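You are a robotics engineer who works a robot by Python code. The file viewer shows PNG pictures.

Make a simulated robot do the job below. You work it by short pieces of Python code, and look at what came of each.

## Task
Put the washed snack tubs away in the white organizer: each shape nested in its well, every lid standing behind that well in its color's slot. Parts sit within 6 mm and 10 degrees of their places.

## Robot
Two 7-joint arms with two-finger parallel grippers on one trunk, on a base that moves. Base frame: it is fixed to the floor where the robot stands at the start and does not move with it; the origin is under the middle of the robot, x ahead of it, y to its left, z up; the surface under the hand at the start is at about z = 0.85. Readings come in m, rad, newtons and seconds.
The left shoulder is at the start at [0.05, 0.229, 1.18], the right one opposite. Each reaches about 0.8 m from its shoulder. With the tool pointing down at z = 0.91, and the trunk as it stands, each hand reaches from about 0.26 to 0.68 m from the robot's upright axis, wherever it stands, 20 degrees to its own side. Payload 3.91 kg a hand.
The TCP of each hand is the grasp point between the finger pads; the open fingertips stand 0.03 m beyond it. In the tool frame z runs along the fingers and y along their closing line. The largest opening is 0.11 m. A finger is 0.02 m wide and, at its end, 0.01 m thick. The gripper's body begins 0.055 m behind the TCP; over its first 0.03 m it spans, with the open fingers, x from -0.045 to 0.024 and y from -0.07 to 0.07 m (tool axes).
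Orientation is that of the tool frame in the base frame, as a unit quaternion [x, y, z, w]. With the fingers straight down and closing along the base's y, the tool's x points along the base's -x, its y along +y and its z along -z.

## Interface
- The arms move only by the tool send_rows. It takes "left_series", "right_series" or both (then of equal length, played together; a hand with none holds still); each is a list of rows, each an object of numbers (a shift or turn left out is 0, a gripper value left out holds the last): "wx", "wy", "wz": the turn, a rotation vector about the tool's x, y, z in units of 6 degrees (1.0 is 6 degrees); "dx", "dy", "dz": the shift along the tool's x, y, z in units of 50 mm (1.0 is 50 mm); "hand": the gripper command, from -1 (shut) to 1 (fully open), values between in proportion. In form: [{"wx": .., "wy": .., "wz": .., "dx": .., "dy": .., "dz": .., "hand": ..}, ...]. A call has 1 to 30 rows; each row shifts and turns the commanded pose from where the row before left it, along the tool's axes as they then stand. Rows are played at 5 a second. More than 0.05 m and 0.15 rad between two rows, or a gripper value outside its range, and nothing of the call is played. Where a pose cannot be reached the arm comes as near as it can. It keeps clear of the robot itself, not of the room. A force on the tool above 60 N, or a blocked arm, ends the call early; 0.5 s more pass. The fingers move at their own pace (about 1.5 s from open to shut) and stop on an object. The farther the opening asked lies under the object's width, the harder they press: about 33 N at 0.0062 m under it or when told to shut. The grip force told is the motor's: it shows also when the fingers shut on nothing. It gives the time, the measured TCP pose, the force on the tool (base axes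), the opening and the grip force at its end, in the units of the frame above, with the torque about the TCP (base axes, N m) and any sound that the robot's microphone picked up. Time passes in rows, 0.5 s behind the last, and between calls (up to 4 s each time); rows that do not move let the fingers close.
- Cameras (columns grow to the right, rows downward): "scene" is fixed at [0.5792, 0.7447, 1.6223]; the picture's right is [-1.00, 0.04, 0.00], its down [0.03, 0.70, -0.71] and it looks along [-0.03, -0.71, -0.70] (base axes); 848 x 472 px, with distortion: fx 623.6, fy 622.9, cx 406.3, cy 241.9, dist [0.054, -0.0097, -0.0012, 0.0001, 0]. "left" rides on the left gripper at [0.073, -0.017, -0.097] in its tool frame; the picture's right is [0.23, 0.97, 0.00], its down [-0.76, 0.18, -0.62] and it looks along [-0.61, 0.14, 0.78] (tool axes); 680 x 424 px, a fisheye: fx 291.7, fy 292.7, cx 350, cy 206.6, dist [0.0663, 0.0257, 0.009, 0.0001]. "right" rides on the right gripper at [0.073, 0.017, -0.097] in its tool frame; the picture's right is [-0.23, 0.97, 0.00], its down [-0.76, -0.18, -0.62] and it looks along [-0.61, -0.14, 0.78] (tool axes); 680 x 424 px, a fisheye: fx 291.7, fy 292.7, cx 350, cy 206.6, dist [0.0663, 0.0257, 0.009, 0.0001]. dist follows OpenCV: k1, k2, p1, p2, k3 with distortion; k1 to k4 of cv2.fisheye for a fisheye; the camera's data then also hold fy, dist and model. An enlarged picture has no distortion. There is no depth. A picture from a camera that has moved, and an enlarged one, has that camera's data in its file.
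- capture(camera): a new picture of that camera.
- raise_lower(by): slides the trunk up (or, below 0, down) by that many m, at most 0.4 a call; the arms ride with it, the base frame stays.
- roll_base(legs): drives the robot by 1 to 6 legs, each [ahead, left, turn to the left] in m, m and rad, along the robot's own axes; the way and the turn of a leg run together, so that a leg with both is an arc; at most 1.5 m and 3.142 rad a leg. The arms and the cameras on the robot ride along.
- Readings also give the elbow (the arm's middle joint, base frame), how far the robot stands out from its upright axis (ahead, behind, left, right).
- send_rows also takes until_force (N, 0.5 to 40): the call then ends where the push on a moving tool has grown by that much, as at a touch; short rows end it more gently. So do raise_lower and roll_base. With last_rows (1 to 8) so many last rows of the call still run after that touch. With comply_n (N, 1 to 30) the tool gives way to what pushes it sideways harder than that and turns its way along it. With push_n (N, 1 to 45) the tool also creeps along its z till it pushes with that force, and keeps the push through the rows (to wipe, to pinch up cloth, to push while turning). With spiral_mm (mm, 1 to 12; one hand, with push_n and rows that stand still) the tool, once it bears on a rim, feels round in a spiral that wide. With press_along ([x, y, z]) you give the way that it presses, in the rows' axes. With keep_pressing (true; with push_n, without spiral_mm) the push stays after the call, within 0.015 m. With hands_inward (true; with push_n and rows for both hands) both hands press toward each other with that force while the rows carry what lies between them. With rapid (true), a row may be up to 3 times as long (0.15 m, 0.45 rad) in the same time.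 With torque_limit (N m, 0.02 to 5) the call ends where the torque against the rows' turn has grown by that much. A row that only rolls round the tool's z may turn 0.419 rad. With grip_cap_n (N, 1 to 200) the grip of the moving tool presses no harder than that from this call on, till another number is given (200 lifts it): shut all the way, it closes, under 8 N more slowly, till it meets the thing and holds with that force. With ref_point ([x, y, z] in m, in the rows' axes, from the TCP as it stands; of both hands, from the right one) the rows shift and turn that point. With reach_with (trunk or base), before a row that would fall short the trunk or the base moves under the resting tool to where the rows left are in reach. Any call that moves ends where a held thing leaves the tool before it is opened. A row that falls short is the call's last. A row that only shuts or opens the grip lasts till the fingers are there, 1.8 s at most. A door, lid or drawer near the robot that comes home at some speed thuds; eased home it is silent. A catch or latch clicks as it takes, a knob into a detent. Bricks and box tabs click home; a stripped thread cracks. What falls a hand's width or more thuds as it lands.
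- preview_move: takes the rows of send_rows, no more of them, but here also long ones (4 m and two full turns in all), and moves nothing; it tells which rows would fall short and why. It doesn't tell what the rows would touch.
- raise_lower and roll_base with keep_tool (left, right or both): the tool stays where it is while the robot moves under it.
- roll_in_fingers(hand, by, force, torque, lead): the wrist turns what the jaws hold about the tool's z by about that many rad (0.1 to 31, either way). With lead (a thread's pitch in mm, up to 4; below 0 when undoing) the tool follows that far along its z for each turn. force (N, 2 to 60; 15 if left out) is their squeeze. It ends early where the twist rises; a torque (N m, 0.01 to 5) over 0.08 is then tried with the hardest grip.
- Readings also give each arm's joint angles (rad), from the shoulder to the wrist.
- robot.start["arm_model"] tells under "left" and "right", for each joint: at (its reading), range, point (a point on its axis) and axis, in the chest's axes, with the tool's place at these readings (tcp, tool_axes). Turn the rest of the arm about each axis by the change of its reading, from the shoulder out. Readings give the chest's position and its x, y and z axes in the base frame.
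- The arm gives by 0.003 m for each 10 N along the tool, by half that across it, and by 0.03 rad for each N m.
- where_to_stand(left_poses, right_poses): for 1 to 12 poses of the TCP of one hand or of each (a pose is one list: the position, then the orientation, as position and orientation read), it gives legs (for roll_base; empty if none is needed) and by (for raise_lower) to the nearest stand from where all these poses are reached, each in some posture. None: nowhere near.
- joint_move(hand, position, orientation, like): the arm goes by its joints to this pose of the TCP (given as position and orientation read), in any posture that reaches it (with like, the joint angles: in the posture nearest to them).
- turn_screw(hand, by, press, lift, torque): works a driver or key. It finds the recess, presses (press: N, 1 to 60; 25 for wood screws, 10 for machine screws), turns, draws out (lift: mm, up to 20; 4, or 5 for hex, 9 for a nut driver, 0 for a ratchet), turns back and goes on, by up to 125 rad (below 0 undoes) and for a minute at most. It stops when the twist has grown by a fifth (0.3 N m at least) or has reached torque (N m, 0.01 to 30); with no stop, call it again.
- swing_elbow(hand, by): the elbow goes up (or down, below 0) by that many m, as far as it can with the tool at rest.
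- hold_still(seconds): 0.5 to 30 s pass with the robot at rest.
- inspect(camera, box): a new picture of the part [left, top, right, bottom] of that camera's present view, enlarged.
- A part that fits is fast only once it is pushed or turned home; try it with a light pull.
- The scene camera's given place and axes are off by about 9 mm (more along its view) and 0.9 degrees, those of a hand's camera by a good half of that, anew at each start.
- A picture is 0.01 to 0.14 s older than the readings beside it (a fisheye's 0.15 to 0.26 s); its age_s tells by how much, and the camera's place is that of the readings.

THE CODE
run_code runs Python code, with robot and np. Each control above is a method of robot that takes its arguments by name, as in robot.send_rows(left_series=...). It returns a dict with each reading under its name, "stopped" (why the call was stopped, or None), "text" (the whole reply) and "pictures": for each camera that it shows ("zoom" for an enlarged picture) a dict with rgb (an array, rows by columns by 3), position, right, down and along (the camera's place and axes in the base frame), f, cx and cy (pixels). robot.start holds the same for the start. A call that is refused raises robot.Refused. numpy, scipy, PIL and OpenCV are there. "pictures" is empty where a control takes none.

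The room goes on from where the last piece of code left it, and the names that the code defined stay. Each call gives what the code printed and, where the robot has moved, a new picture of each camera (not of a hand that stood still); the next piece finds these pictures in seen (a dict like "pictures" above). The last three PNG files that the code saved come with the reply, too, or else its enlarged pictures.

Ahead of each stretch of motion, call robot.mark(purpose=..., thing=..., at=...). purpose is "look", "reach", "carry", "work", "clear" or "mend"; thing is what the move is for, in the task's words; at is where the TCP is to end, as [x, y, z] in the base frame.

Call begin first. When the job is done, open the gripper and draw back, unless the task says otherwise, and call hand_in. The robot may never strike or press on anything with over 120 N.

Request:
begin()

```text
The code runs in /workdir/runs/start0.
time_s: 0.0
left_position: [0.2489, 0.1481, 1.2059]
left_orientation: [-0.001, 1.0, -0.001, 0.0]
left_wrist_force: [-0.5, 0.2, -0.3]
left_moment: [-0.01, -0.01, 0.01]
left_opening: 0.1101
left_gripper_force: 0.2
left_joint angles: [2.337, 0.812, -1.503, 2.229, -0.764, 1.714, -1.642]
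left_elbow: [0.2154, 0.4378, 1.3403]
right_position: [0.4055, -0.0943, 1.1315]
right_orientation: [0.0, 1.0, 0.0, 0.0]
right_wrist_force: [0.3, -0.9, 0.8]
right_moment: [0.0, 0.03, 0.01]
right_opening: 0.11
right_gripper_force: 0.0
right_joint angles: [1.71, 0.522, -1.281, 1.82, -1.356, 1.883, -1.791]
right_elbow: [0.3246, -0.368, 1.2266]
trunk travel left (down, up): [-0.4, 0.103]
robot x, y, heading: [0.0002, -0.0011, -0.005]
stands out: [0.451, 0.295, 0.5, 0.431]
chest position: [0.0005, 0.001, 1.18]
chest axes: [[1.0, 0.0, 0.0], [0.0, 1.0, 0.0], [0.0, 0.0, 1.0]]
at 0 s; pictures: scene, right, left
```

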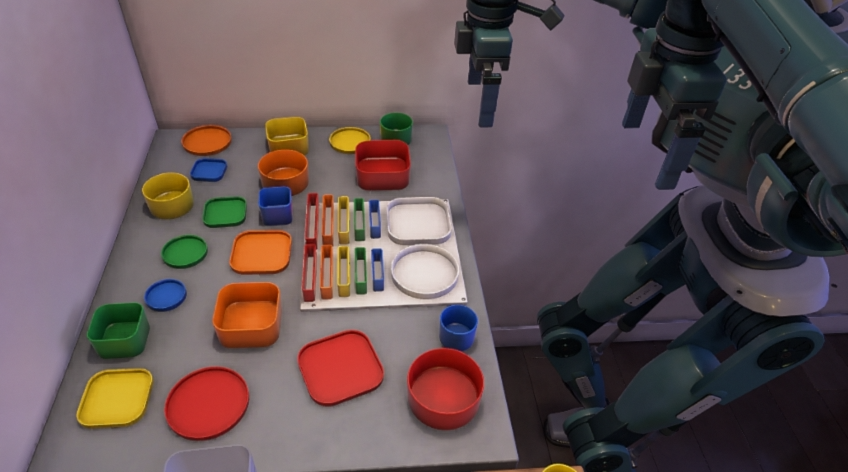

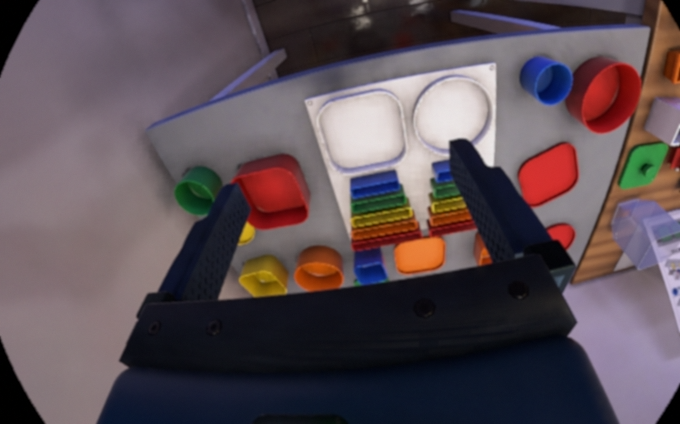

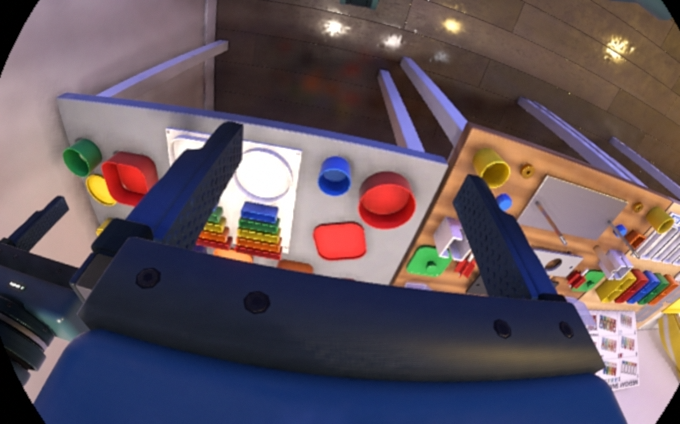

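```python
import json
print({k:(v if k not in('pictures','text') else None) for k,v in robot.start.items()})
for c,p in robot.start['pictures'].items():
    print(c,{k:(v if k!='rgb' else v.shape) for k,v in p.items()})
r=robot.inspect(camera='scene',box=[280,180,490,320])
print(r['text'])
p=r['pictures']['zoom']; print({k:(v if k!='rgb' else v.shape) for k,v in p.items()})
r=robot.inspect(camera='scene',box=[120,100,440,280])
r=robot.inspect(camera='scene',box=[60,260,500,472])
```

```text
{'stopped': None, 'text': None, 'time_s': 0.0, 'left_position': [0.2489, 0.1481, 1.2059], 'left_orientation': [-0.001, 1.0, -0.001, 0.0], 'left_wrist_force': [-0.5, 0.2, -0.3], 'left_moment': [-0.01, -0.01, 0.01], 'left_opening': 0.1101, 'left_gripper_force': 0.2, 'left_joint angles': [2.337, 0.812, -1.503, 2.229, -0.764, 1.714, -1.642], 'left_elbow': [0.2154, 0.4378, 1.3403], 'right_position': [0.4055, -0.0943, 1.1315], 'right_orientation': [0.0, 1.0, 0.0, 0.0], 'right_wrist_force': [0.3, -0.9, 0.8], 'right_moment': [0.0, 0.03, 0.01], 'right_opening': 0.11, 'right_gripper_force': 0.0, 'right_joint angles': [1.71, 0.522, -1.281, 1.82, -1.356, 1.883, -1.791], 'right_elbow': [0.3246, -0.368, 1.2266], 'trunk travel left (down, up)': [-0.4, 0.103], 'robot x, y, heading': [0.0002, -0.0011, -0.005], 'stands out': [0.451, 0.295, 0.5, 0.431], 'chest position': [0.0005, 0.001, 1.18], 'chest axes': [[1.0, 0.0, 0.0], [0.0, 1.0, 0.0], [0.0, 0.0, 1.0]], 'pictures': None, 'arm_model': {'left': {'at': [2.33665, 0.81088, -1.50238, 2.22826, -0.7648, 1.71339, -1.64183], 'range': [[-1.15192, 2.96706], [-0.40143, 2.56563], [-2.56563, 2.56563], [0.03491, 2.51327], [-2.86234, 2.86234], [-2.00713, 2.00713], [-3.00197, 3.00197]], 'point': [[0.05, 0.1646, 0.0], [0.05, 0.229, 0.0], [0.0962, 0.2964, 0.0444], [0.2134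, 0.44, 0.159], [0.2339, 0.3483, 0.1871], [0.2486, 0.1469, 0.2165], [0.2486, 0.1468, 0.1615]], 'axis': [[0.0, -1.0, 0.0], [-0.6931, 0.0, 0.7208], [-0.4966, -0.7249, -0.4775], [0.7272, -0.0471, -0.6848], [-0.0717, 0.987, -0.144], [0.9974, 0.0726, 0.0006], [-0.0008, 0.0019, 1.0]], 'slides': [False, False, False, False, False, False, False], 'tcp': [0.2487, 0.1466, 0.0265], 'tool_axes': [[-1.0, -0.0017, -0.0008], [-0.0016, 1.0, -0.0019], [0.0008, -0.0019, -1.0]]}, 'right': {'at': [1.71025, 0.52185, -1.2816, 1.8209, -1.35542, 1.88391, -1.79001], 'range': [[-1.15192, 2.96706], [-0.40143, 2.56563], [-2.56563, 2.56563], [0.03491, 2.51327], [-2.86234, 2.86234], [-2.00713, 2.00713], [-3.00197, 3.00197]], 'point': [[0.05, -0.1646, 0.0], [0.05, -0.229, 0.0], [0.1298, -0.2754, 0.0112], [0.3248, -0.3669, 0.0443], [0.3635, -0.2833, 0.078], [0.4058, -0.0939, 0.1409], [0.4058, -0.0939, 0.0859]], 'axis': [[0.0, -1.0, 0.0], [0.139, 0.0, -0.9903], [0.8585, -0.4984, 0.1205], [-0.274, -0.2473, 0.9294], [0.2075, 0.9284, 0.3082], [-0.9759, 0.2181, 0.0002], [-0.0001, 0.0002, -1.0]], 'slides': [False, False, False, False, False, False, False], 'tcp': [0.4058, -0.0939, -0.0491], 'tool_axes': [[-1.0, 0.0007, 0.0001], [0.0007, 1.0, 0.0002], [-0.0001, 0.0002, -1.0]]}}}
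scene {'position': array([0.5792, 0.7447, 1.6223]), 'right': array([-0.9992,  0.0411,  0.    ]), 'down': array([ 0.0288,  0.7013, -0.7123]), 'along': array([-0.0293, -0.7117, -0.7019]), 'f': 623.6, 'cx': 406.3, 'cy': 241.9, 'fy': 622.9, 'dist': array([ 0.054 , -0.0097, -0.0012,  0.0001,  0.    ]), 'model': 'radial', 'age_s': 0.024, 'rgb': (472, 848, 3)}
right {'position': array([ 0.3331, -0.0763,  1.2277]), 'right': array([ 2.281e-01,  9.737e-01, -5.000e-04]), 'down': array([ 0.7623, -0.1782,  0.6223]), 'along': array([ 0.6058, -0.1423, -0.7828]), 'f': 291.7, 'cx': 350.0, 'cy': 206.6, 'fy': 292.7, 'dist': array([0.0663, 0.0257, 0.009 , 0.0001]), 'model': 'fisheye', 'age_s': 0.169, 'rgb': (424, 680, 3)}
left {'position': array([0.1766, 0.13  , 1.3031]), 'right': array([-2.278e-01,  9.737e-01,  1.000e-04]), 'down': array([0.7614, 0.1781, 0.6233]), 'along': array([ 0.607,  0.142, -0.782]), 'f': 291.7, 'cx': 350.0, 'cy': 206.6, 'fy': 292.7, 'dist': array([0.0663, 0.0257, 0.009 , 0.0001]), 'model': 'fisheye', 'age_s': 0.237, 'rgb': (424, 680, 3)}
3.39 times; it has an f, cx and cy of its own
{'position': array([0.5792, 0.7447, 1.6223]), 'right': array([-0.9992,  0.0411,  0.    ]), 'down': array([ 0.0288,  0.7013, -0.7123]), 'along': array([-0.0293, -0.7117, -0.7019]), 'f': 2115.6, 'cx': 495.9, 'cy': 210.1, 'age_s': 0.024, 'rgb': (475, 848, 3)}
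at 0 s; pictures: 002_zoom.png, 003_zoom.png, 004_zoom.png
```

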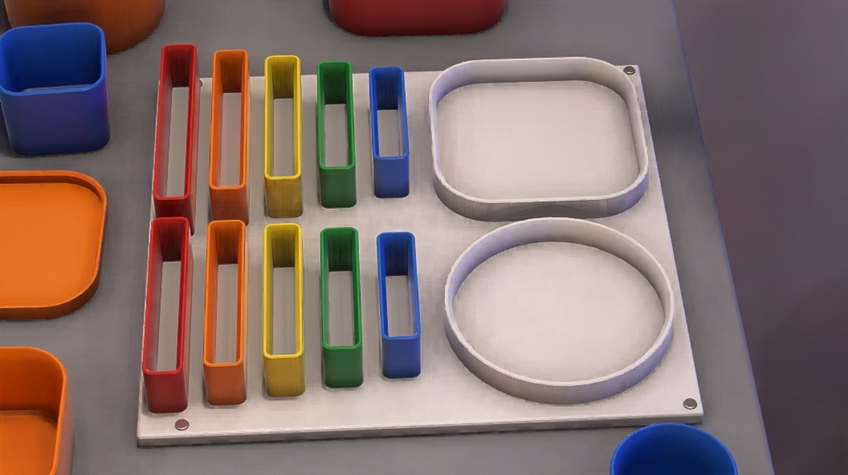

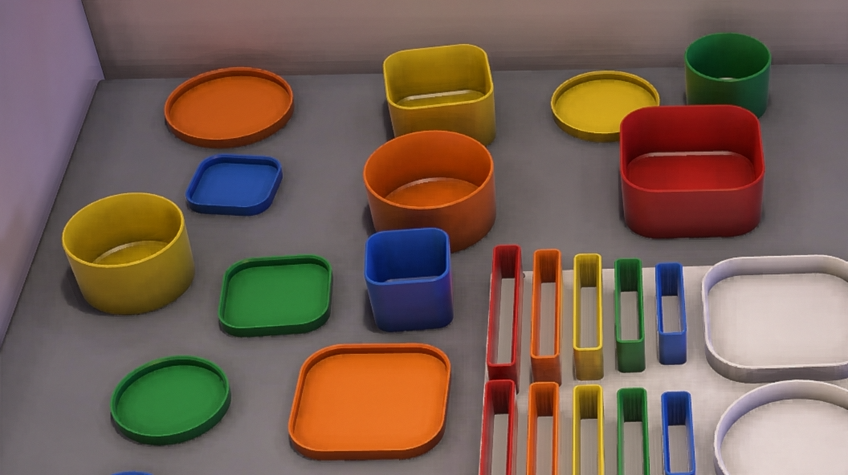

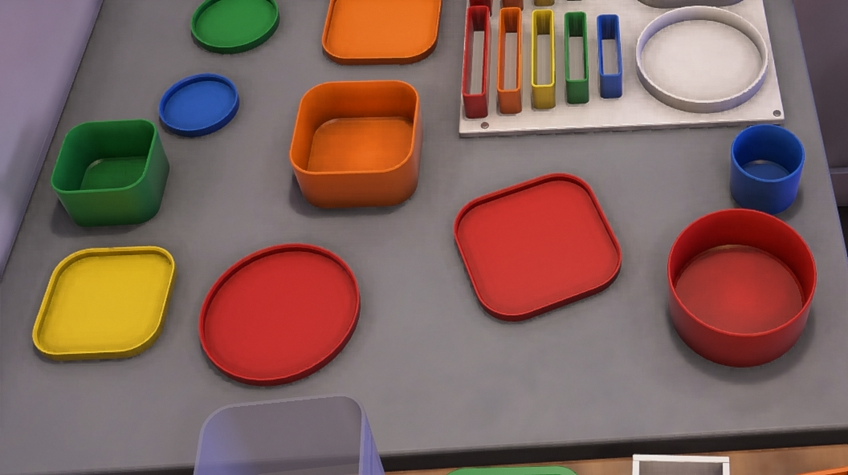

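```python
import cv2, numpy as np
from scipy.spatial.transform import Rotation as Rot
from PIL import Image, ImageDraw
np.set_printoptions(precision=4,suppress=True,linewidth=160)
def camR(p): return np.array([p['right'],p['down'],p['along']],float)
def K(p): return np.array([[p['f'],0,p['cx']],[0,p.get('fy',p['f']),p['cy']],[0,0,1.]])
def rays(p,uv):
    uv=np.array(uv,float).reshape(-1,1,2)
    m=p.get('model')
    if m=='fisheye': n=cv2.fisheye.undistortPoints(uv,K(p),np.array(p['dist'],float))
    elif m=='radial': n=cv2.undistortPoints(uv,K(p),np.array(p['dist'],float))
    else: n=cv2.undistortPoints(uv,K(p),None)
    n=n.reshape(-1,2); d=np.c_[n,np.ones(len(n))]@camR(p)
    return d/np.linalg.norm(d,axis=1)[:,None]
def onz(p,uv,z):
    d=rays(p,uv); o=np.array(p['position'],float)
    return o+d*((z-o[2])/d[:,2])[:,None]
def proj(p,X):
    X=np.array(X,float).reshape(-1,3); c=(X-np.array(p['position']))@camR(p).T
    m=p.get('model')
    if m=='fisheye':
        r=np.hypot(c[:,0],c[:,1]); th=np.arctan2(r,c[:,2]); k=p['dist']
        td=th*(1+k[0]*th**2+k[1]*th**4+k[2]*th**6+k[3]*th**8); s=td/np.maximum(r,1e-12)
        x=c[:,0]*s;y=c[:,1]*s
    else:
        x=c[:,0]/c[:,2];y=c[:,1]/c[:,2]
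        if m=='radial':
            k=p['dist'];r2=x*x+y*y;f=1+k[0]*r2+k[1]*r2**2+k[4]*r2**3
            x,y=x*f+2*k[2]*x*y+k[3]*(r2+2*x*x), y*f+k[2]*(r2+2*y*y)+2*k[3]*x*y
    return np.c_[p['f']*x+p['cx'],p.get('fy',p['f'])*y+p['cy']]
S0=robot.start['pictures']['scene']; R0=robot.start['pictures']['right']; L0=robot.start['pictures']['left']
pts={'org_fl':(467,304),'org_bl':(301,309),'org_fr':(449,199),'tab_fr':(447,124),'tab_br':(158,129),'tab_fl':(516,462),
'lidRO':(206,139),'lidSB':(209,170),'lidRY':(350,139),'lidSG':(225,211),'lidRG':(184,251),'lidSO':(261,251),'lidRB':(165,295),'lidSY':(115,397),'lidRR':(207,402),'lidSR':(341,367),'wellS':(419,220),'wellR':(425,271)}
for k,v in pts.items(): print(k,onz(S0,[v],0.855)[0])
pts={'tSY':(286,127),'tRG':(396,121),'tSR':(383,155),'tRO':(283,163),'tRY':(166,186),'tSB':(275,196),'tSO':(247,306),'tSG':(118,321),'tRB':(459,319),'tRR':(445,381)}
for k,v in pts.items(): print(k,onz(S0,[v],0.90)[0])
for c,p in robot.start['pictures'].items():
    Image.fromarray(p['rgb']).save(f'start_{c}.png')
r=robot.inspect(camera='right',box=[280,40,530,270]); 
r=robot.inspect(camera='left',box=[150,110,450,290]); 
r=robot.inspect(camera='scene',box=[430,0,760,200]); 
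```

```text
org_fl [0.4565 0.1115 0.855 ]
org_bl [0.7194 0.1108 0.855 ]
org_fr [ 0.4621 -0.1451  0.855 ]
tab_fr [ 0.4443 -0.393   0.855 ]
tab_br [ 1.0594 -0.3958  0.855 ]
tab_fl [0.4231 0.3752 0.855 ]
lidRO [ 0.9525 -0.3564  0.855 ]
lidSB [ 0.9276 -0.2511  0.855 ]
lidRY [ 0.6527 -0.3461  0.855 ]
lidSG [ 0.8766 -0.1277  0.855 ]
lidRG [ 0.9293 -0.0265  0.855 ]
lidSO [ 0.7982 -0.0212  0.855 ]
lidRB [0.9383 0.0723 0.855 ]
lidSY [0.9627 0.2565 0.855 ]
lidRR [0.8352 0.2708 0.855 ]
lidSR [0.6527 0.222  0.855 ]
wellS [ 0.5218 -0.0891  0.855 ]
wellR [0.5188 0.0374 0.855 ]
tSY [ 0.7782 -0.3282  0.9   ]
tRG [ 0.5556 -0.3414  0.9   ]
tSR [ 0.584  -0.2271  0.9   ]
tRO [ 0.7728 -0.2093  0.9   ]
tRY [ 0.9751 -0.1485  0.9   ]
tSB [ 0.7776 -0.1135  0.9   ]
tSO [0.7917 0.1387 0.9   ]
tSG [0.9726 0.1586 0.9   ]
tRB [0.4785 0.1765 0.9   ]
tRR [0.5081 0.2807 0.9   ]
at 0 s; pictures: start_scene.png, start_right.png, start_left.png
```

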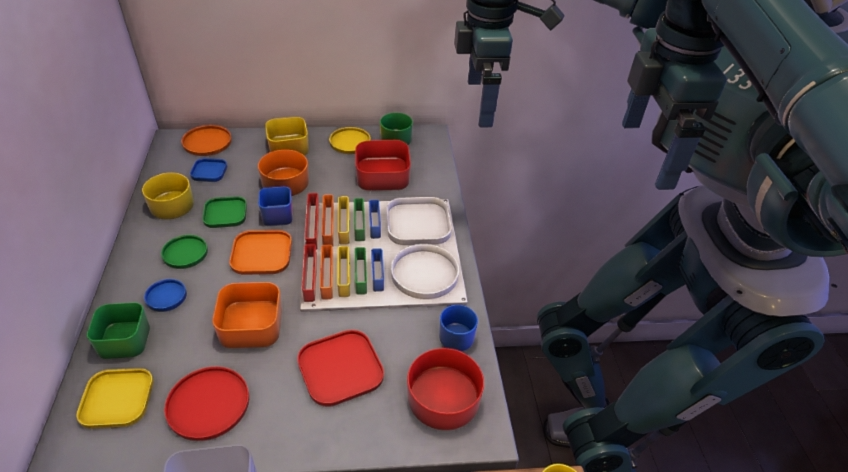

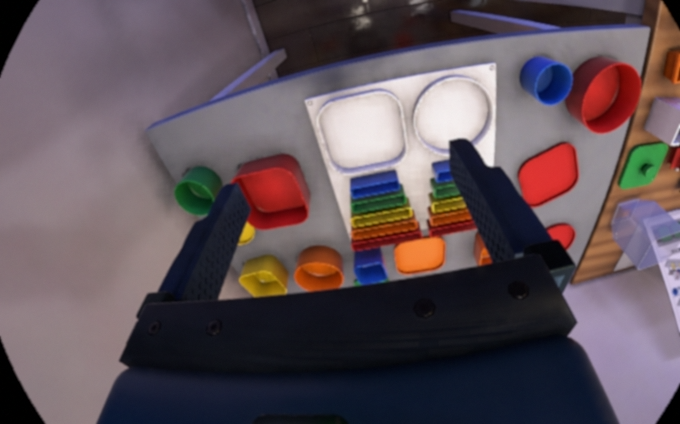

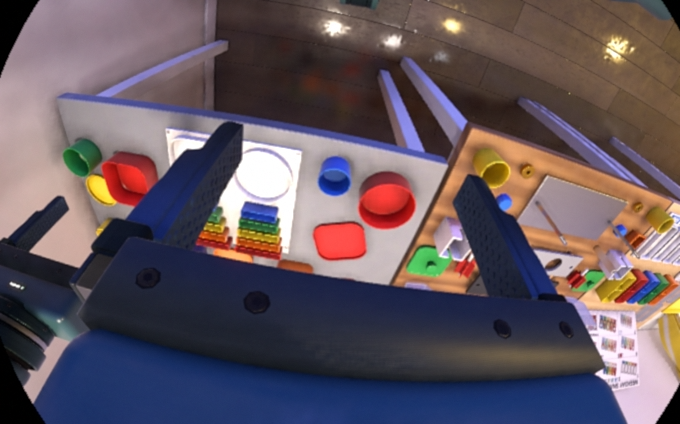

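```python
ZR=robot.inspect(camera='right',box=[280,40,530,270])['pictures']['zoom']
ZL=robot.inspect(camera='left',box=[150,110,450,290])['pictures']['zoom']
ZG=robot.inspect(camera='scene',box=[430,0,760,200])['pictures']['zoom']
for p in (ZR,ZL,ZG): print({k:(v if k!='rgb' else v.shape) for k,v in p.items()})
```

```text
{'position': array([ 0.3331, -0.0763,  1.2277]), 'right': array([ 0.2281,  0.9737, -0.0005]), 'down': array([ 0.7623, -0.1782,  0.6223]), 'along': array([ 0.6058, -0.1423, -0.7828]), 'f': 668.7, 'cx': 177.9, 'cy': 490.0, 'age_s': 0.169, 'rgb': (680, 680, 3)}
{'position': array([0.1766, 0.13  , 1.3031]), 'right': array([-0.2278,  0.9737,  0.0001]), 'down': array([0.7614, 0.1781, 0.6233]), 'along': array([ 0.607,  0.142, -0.782]), 'f': 581.6, 'cx': 467.9, 'cy': 355.9, 'age_s': 0.237, 'rgb': (680, 680, 3)}
{'position': array([0.5792, 0.7447, 1.6223]), 'right': array([-0.9992,  0.0411,  0.    ]), 'down': array([ 0.0288,  0.7013, -0.7123]), 'along': array([-0.0293, -0.7117, -0.7019]), 'f': 1490.0, 'cx': -19.9, 'cy': 573.3, 'age_s': 0.024, 'rgb': (475, 848, 3)}
at 0 s; pictures: 008_zoom.png, 009_zoom.png, 010_zoom.png
```

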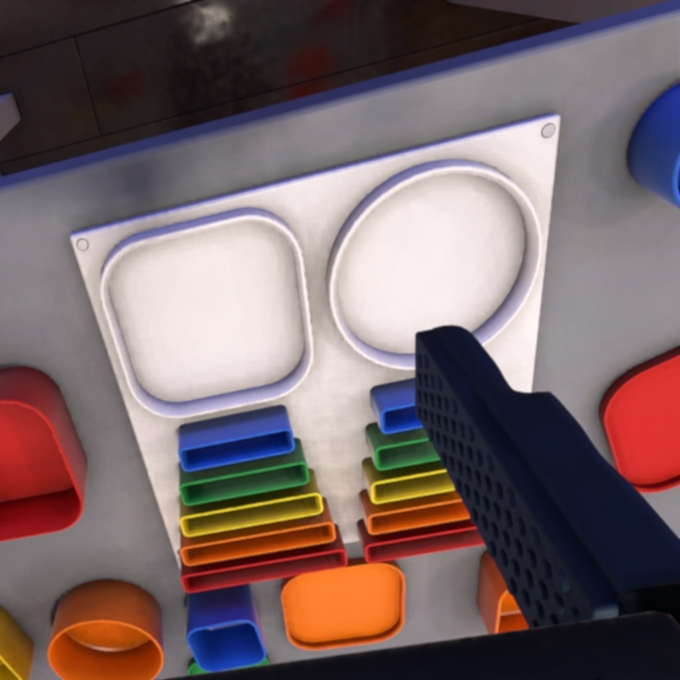

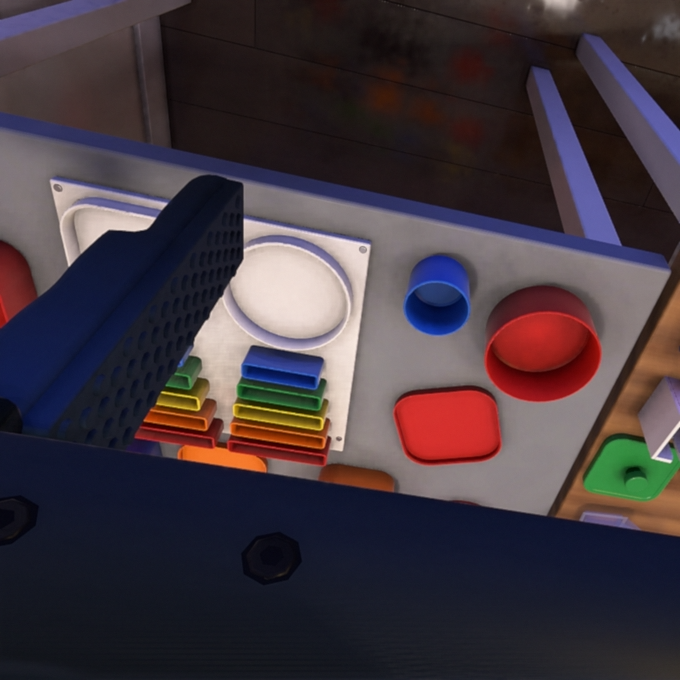

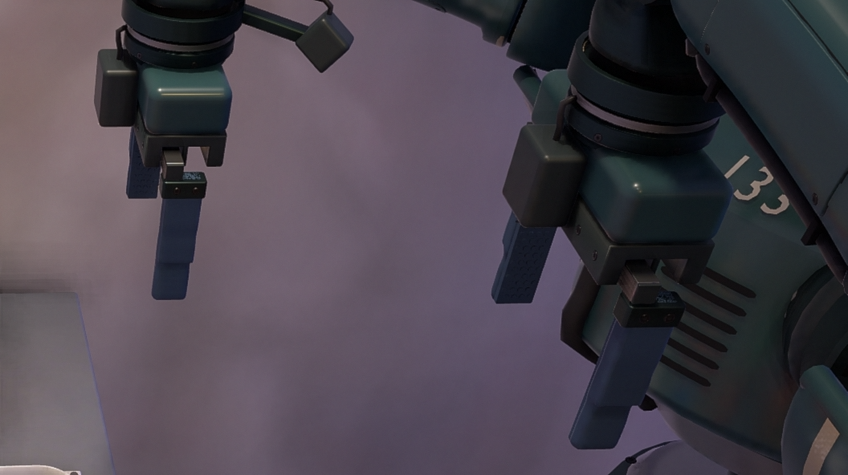

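```python
def mosaic(cam,box,F=3600,step=(125,68),size=(140,78)):
    x0,y0,x1,y1=box; tiles=[]
    for y in range(y0,y1,step[1]):
        for x in range(x0,x1,step[0]):
            xx=min(x,848-size[0]); yy=min(y,472-size[1])
            tiles.append(robot.inspect(camera=cam,box=[xx,yy,xx+size[0],yy+size[1]])['pictures']['zoom'])
    lo=np.min([[-t['cx']/t['f'],-t['cy']/t['f']] for t in tiles],0)
    hi=np.max([[(t['rgb'].shape[1]-t['cx'])/t['f'],(t['rgb'].shape[0]-t['cy'])/t['f']] for t in tiles],0)
    W,H=((hi-lo)*F).astype(int); cx,cy=-lo*F
    acc=np.zeros((H,W,3),np.float32); ws=np.zeros((H,W),np.float32)
    for t in tiles:
        s=F/t['f']; M=np.array([[s,0,cx-s*t['cx']],[0,s,cy-s*t['cy']]])
        h,w=t['rgb'].shape[:2]
        wt=np.minimum.outer(np.minimum(np.arange(h),np.arange(h)[::-1]),np.minimum(np.arange(w),np.arange(w)[::-1])).astype(np.float32)
        wt=np.clip(wt-2,0,30)
        a=cv2.warpAffine(t['rgb'].astype(np.float32),M,(W,H),flags=cv2.INTER_LINEAR); b=cv2.warpAffine(wt,M,(W,H))
        acc+=a*b[...,None]; ws+=b
    p={k:tiles[0][k] for k in('position','right','down','along')}
    p.update(f=F,cx=cx,cy=cy,rgb=np.clip(acc/np.maximum(ws,1e-6)[...,None],0,255).astype(np.uint8))
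    return p,tiles
M0,T0=mosaic('scene',[50,100,530,470])
print(M0['rgb'].shape,M0['cx'],M0['cy'],len(T0),T0[0]['f'])
def crop(p,X,half=(424,300),scale=1,name='c.png',draw=None):
    u,v=proj(p,X)[0]; x0=int(u-half[0]);y0=int(v-half[1])
    im=Image.fromarray(p['rgb']).crop((x0,y0,x0+2*half[0],y0+2*half[1]))
    if scale!=1: im=im.resize((int(im.width*scale),int(im.height*scale)),Image.BICUBIC)
    if draw:
        d=ImageDraw.Draw(im)
        for c in draw:
            q=(proj(p,c)-[x0,y0]+0.5)*scale-0.5
            for a in q: d.point(tuple(a),fill=(0,255,255))
    if name: im.save(name)
    return im,(x0,y0)
print(crop(M0,[0.66,-0.02,0.87],half=(380,400),scale=1.3,name='a.png')[1])
print(crop(M0,[0.58,0.25,0.86],half=(650,400),scale=1,name='b.png')[1])
print(crop(M0,[0.88,0.21,0.86],half=(700,520),scale=1,name='c.png')[1])
```

```text
(2143, 2945, 3) 2031.9509896324223 818.7698161065313 24 3803.6
(1274, 425)
(1296, 1214)
(51, 1000)
at 0 s; pictures: a.png, b.png, c.png
```

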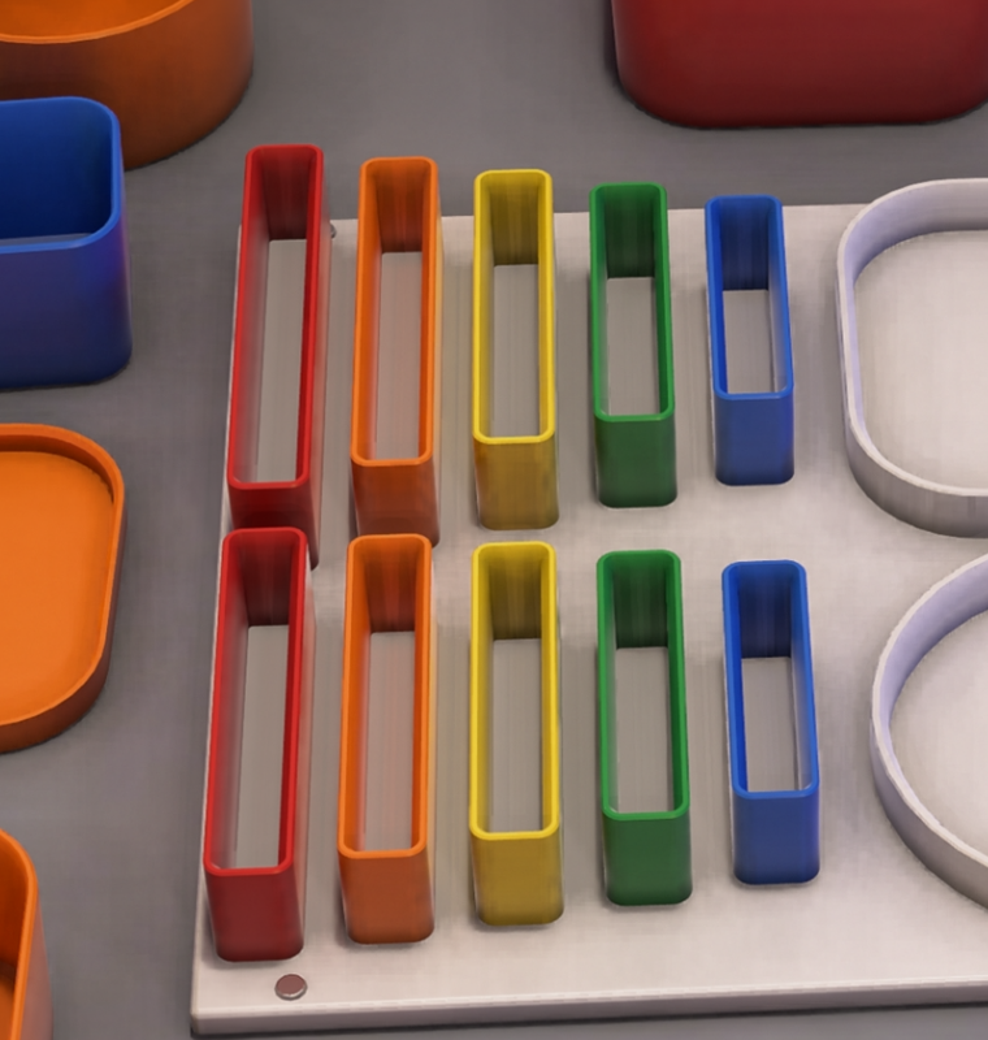

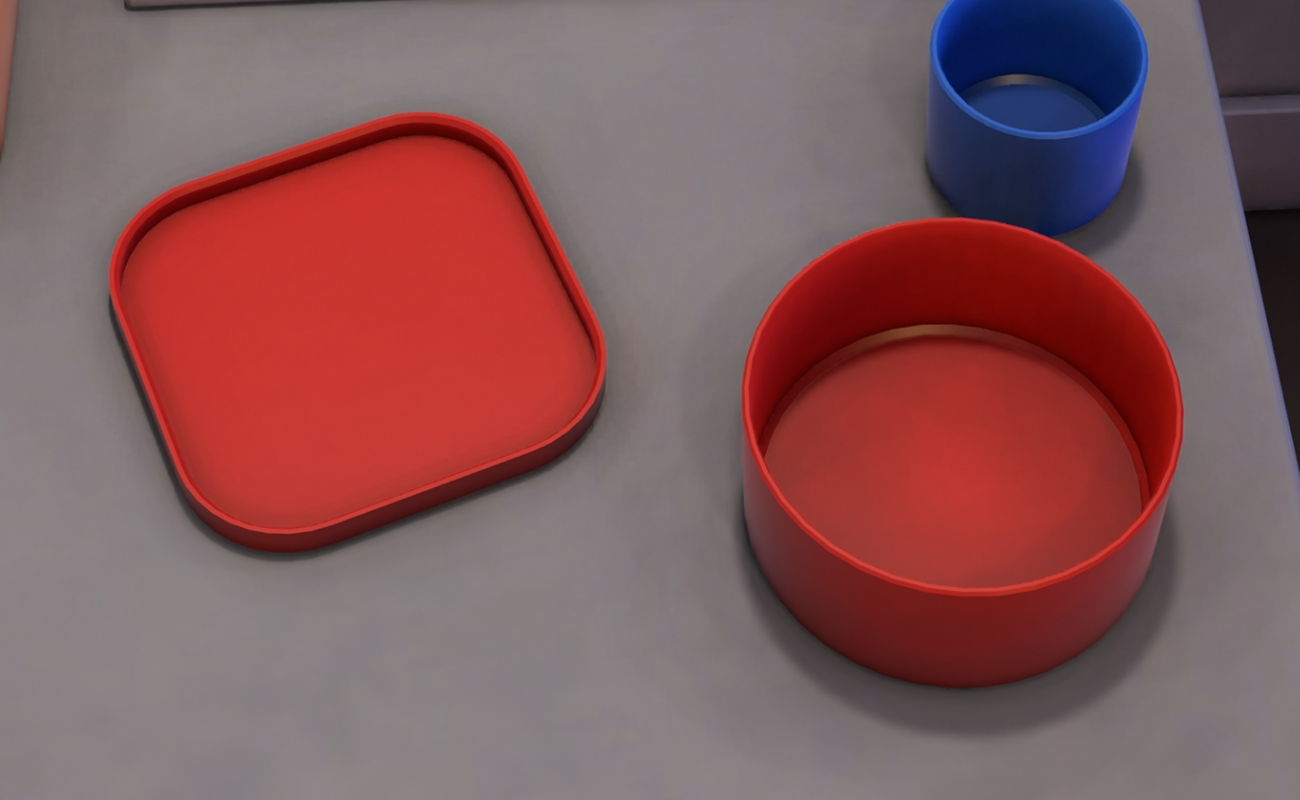

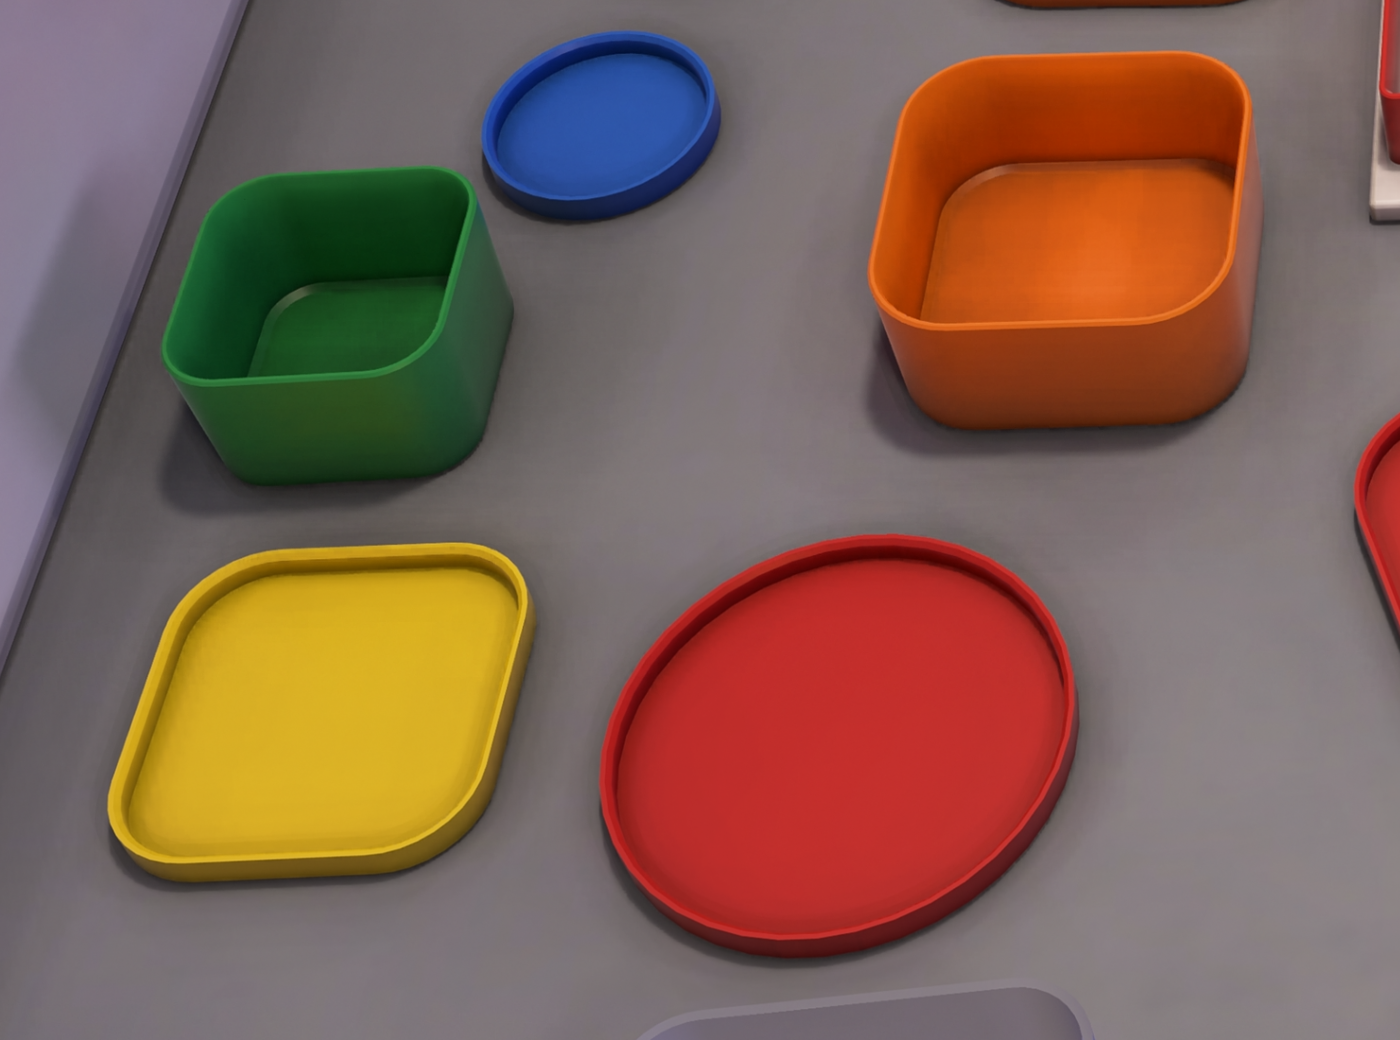

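```python
def pose(r,h): return np.array(r[h+'_position'],float),Rot.from_quat(r[h+'_orientation']).as_matrix()
def finger_wire(p,R,op):
    out=[]
    for s in(1,-1):
        c=np.array([[-.01,s*op/2,.03],[.01,s*op/2,.03],[.01,s*(op/2+.01),.03],[-.01,s*(op/2+.01),.03],[-.01,s*op/2,.03]])
        for a,b in zip(c[:-1],c[1:]): out.append(np.linspace(a,b,40))
        for a in c[:4]: out.append(np.linspace(a,a-[0,0,.05],80))
    return np.vstack(out)@R.T+p
def overlay(p,curves,name,scale=1,box=None,col=(0,255,255)):
    im=Image.fromarray(p['rgb']); o=np.zeros(2)
    if box is not None: im=im.crop(tuple(int(b) for b in box)); o=np.array([int(box[0]),int(box[1])])
    if scale!=1: im=im.resize((int(im.width*scale),int(im.height*scale)),Image.BICUBIC)
    d=ImageDraw.Draw(im)
    for c in curves:
        for a in (proj(p,c)-o+0.5)*scale-0.5:
            if np.all(np.isfinite(a)) and np.abs(a).max()<1e5: d.point((int(round(a[0])),int(round(a[1]))),fill=col)
    if name: im.save(name)
    return im
pR,RR=pose(robot.start,'right'); pL,RL=pose(robot.start,'left')
ZF1=robot.inspect(camera='scene',box=[420,58,560,136])['pictures']['zoom']
ZF2=robot.inspect(camera='scene',box=[590,105,750,195])['pictures']['zoom']
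overlay(ZF1,[finger_wire(pR,RR,.11)],'a.png',1.5); overlay(ZF2,[finger_wire(pL,RL,.11)],'b.png',1.5)
```

```text
at 0 s; pictures: a.png, b.png
```

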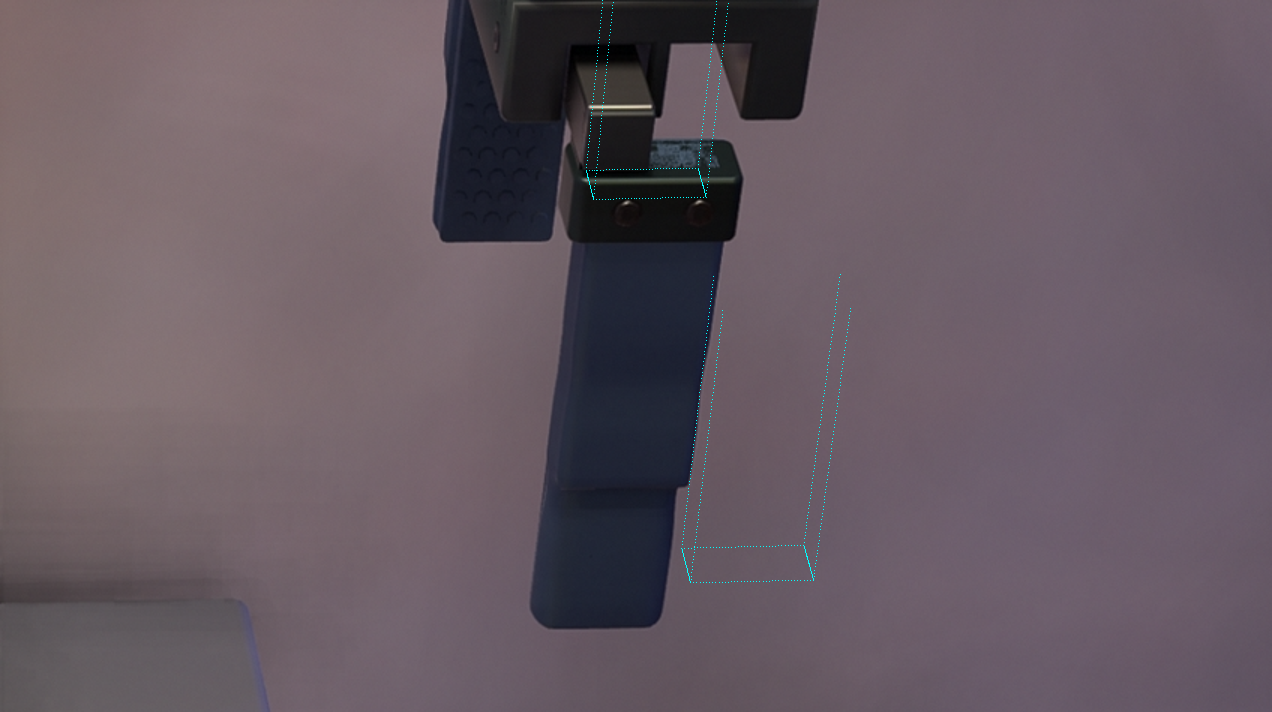

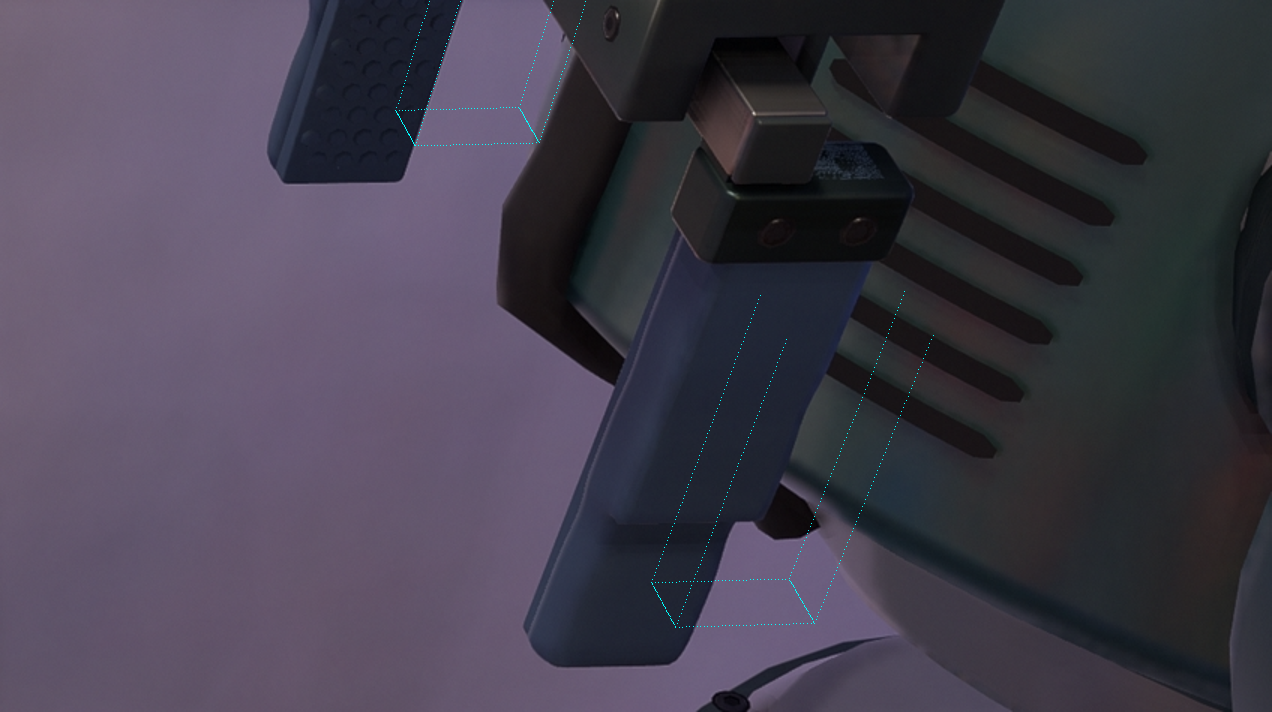

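```python
def zoomat(cam,uv,half=20):
    W,H=(848,472) if cam=='scene' else (680,424)
    u,v=uv; b=[max(0,u-half),max(0,v-half),min(W,u+half),min(H,v+half)]
    return robot.inspect(camera=cam,box=[int(a) for a in b])['pictures']['zoom']
def sheet(ps,name,sz=340,cols=4,half=170):
    rows=(len(ps)+cols-1)//cols; im=Image.new('RGB',(sz*cols,sz*rows)); offs=[]
    for i,p in enumerate(ps):
        h,w=p['rgb'].shape[:2]; x0=w//2-half;y0=h//2-half
        im.paste(Image.fromarray(p['rgb']).crop((x0,y0,x0+2*half,y0+2*half)).resize((sz,sz)),((i%cols)*sz,(i//cols)*sz)); offs.append((x0-(i%cols)*sz,y0-(i//cols)*sz))
    im.save(name); return offs
ZS=[zoomat('right',u,40) for u in[(310,103),(492,68),(150,128),(640,35)]]+[zoomat('left',u,40) for u in[(169,131),(297,153),(285,250),(445,162),(62,97)]]
offs=sheet(ZS,'a.png'); print(offs,[p['f'] for p in ZS])
im=Image.fromarray(M0['rgb']); im.resize((im.width//2,im.height//2),Image.LANCZOS).save('b.png')
```

```text
[(170, 170), (-170, 170), (-510, 170), (-850, 170), (170, -170), (-170, -170), (-510, -170), (-850, -170), (170, -510)] [2158.9, 1704.4, 1534.3, 436.1, 1652.6, 2327.2, 2302.6, 2183.7, 976.3]
at 0 s; pictures: a.png, b.png
```

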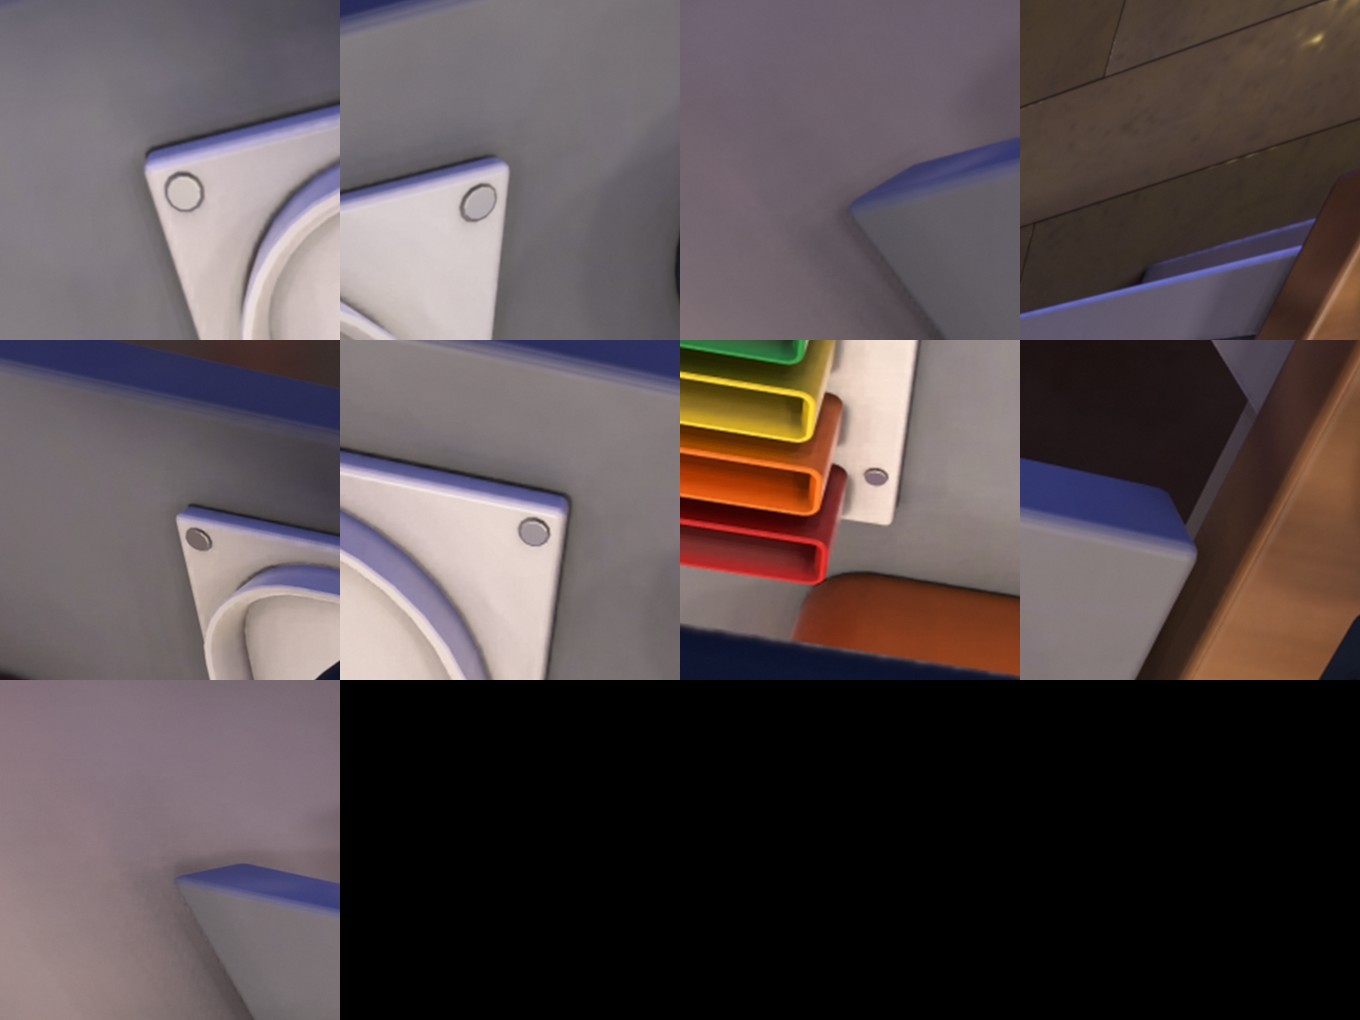

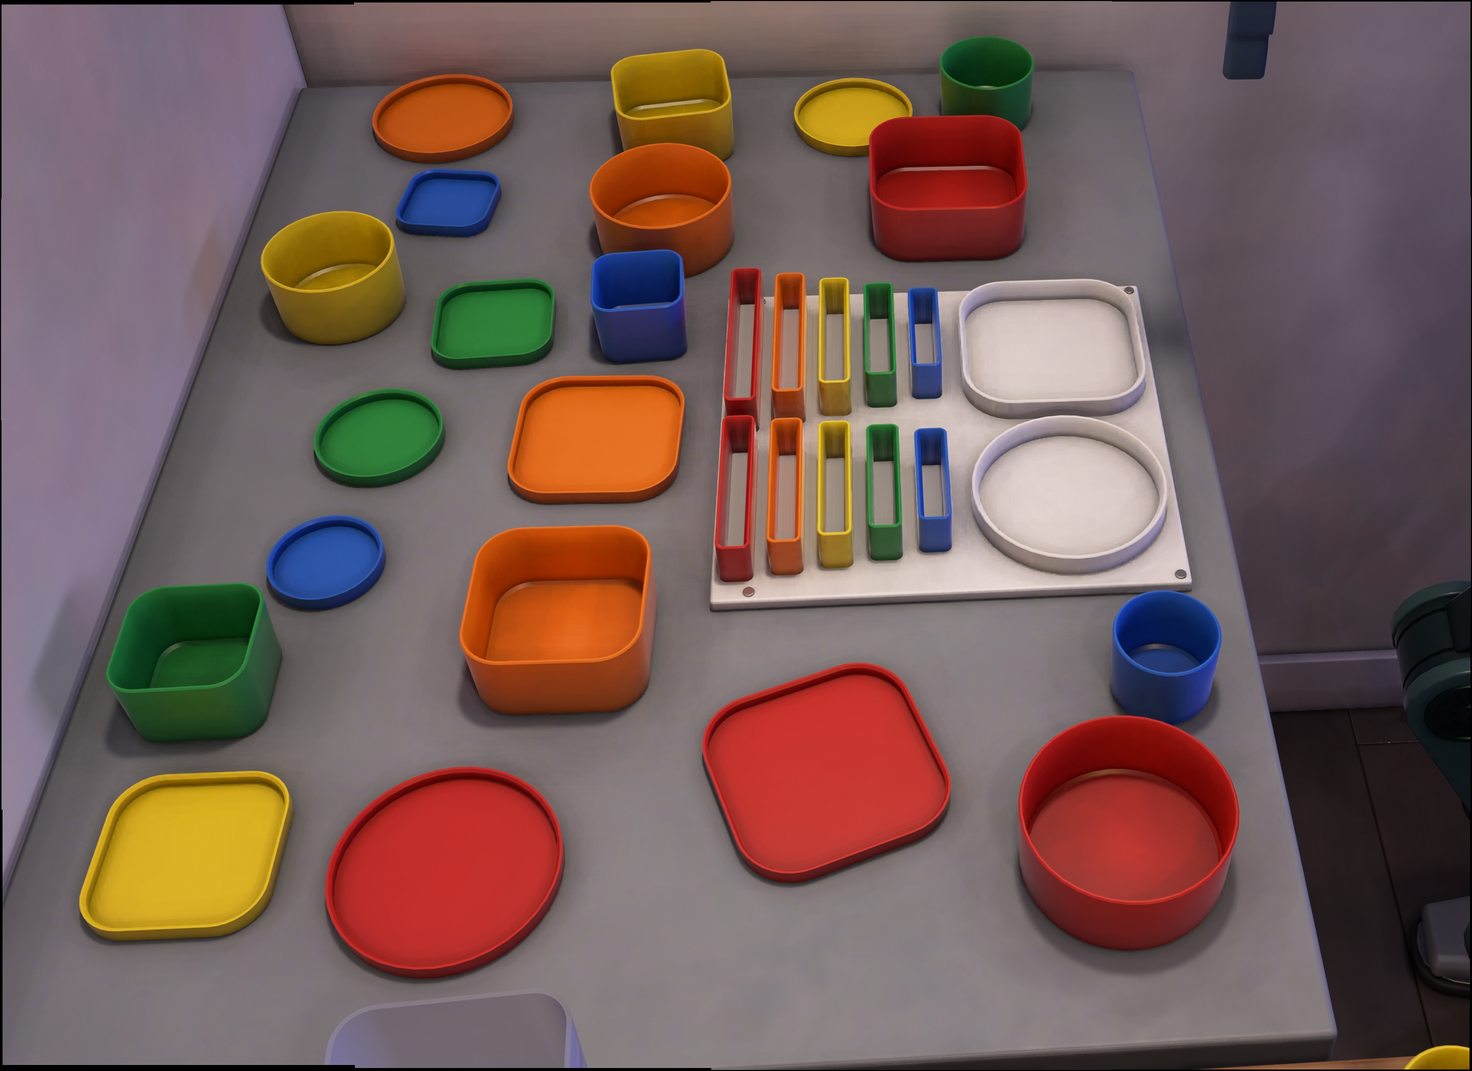

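```python
ZH=[zoomat('right',(232,195),40),zoomat('right',(462,150),40),zoomat('left',(232,135),40),zoomat('left',(470,185),40)]
im=Image.new('RGB',(1360,1360))
for i,p in enumerate(ZH):
    w=finger_wire(*((pR,RR) if i<2 else (pL,RL)),.11)
    im.paste(overlay(p,[w],None),((i%2)*680,(i//2)*680))
im.save('a.png')
im=Image.new('RGB',(1200,800))
cs=[(2258,580),(2362,1148),(1497,1183),(2266,140),(2674,2062)]
for i,c in enumerate(cs):
    im.paste(Image.fromarray(M0['rgb']).crop((c[0]-50,c[1]-50,c[0]+50,c[1]+50)).resize((400,400),Image.BICUBIC),((i%3)*400,(i//3)*400))
im.save('b.png')
```

```text
at 0 s; pictures: a.png, b.png
```

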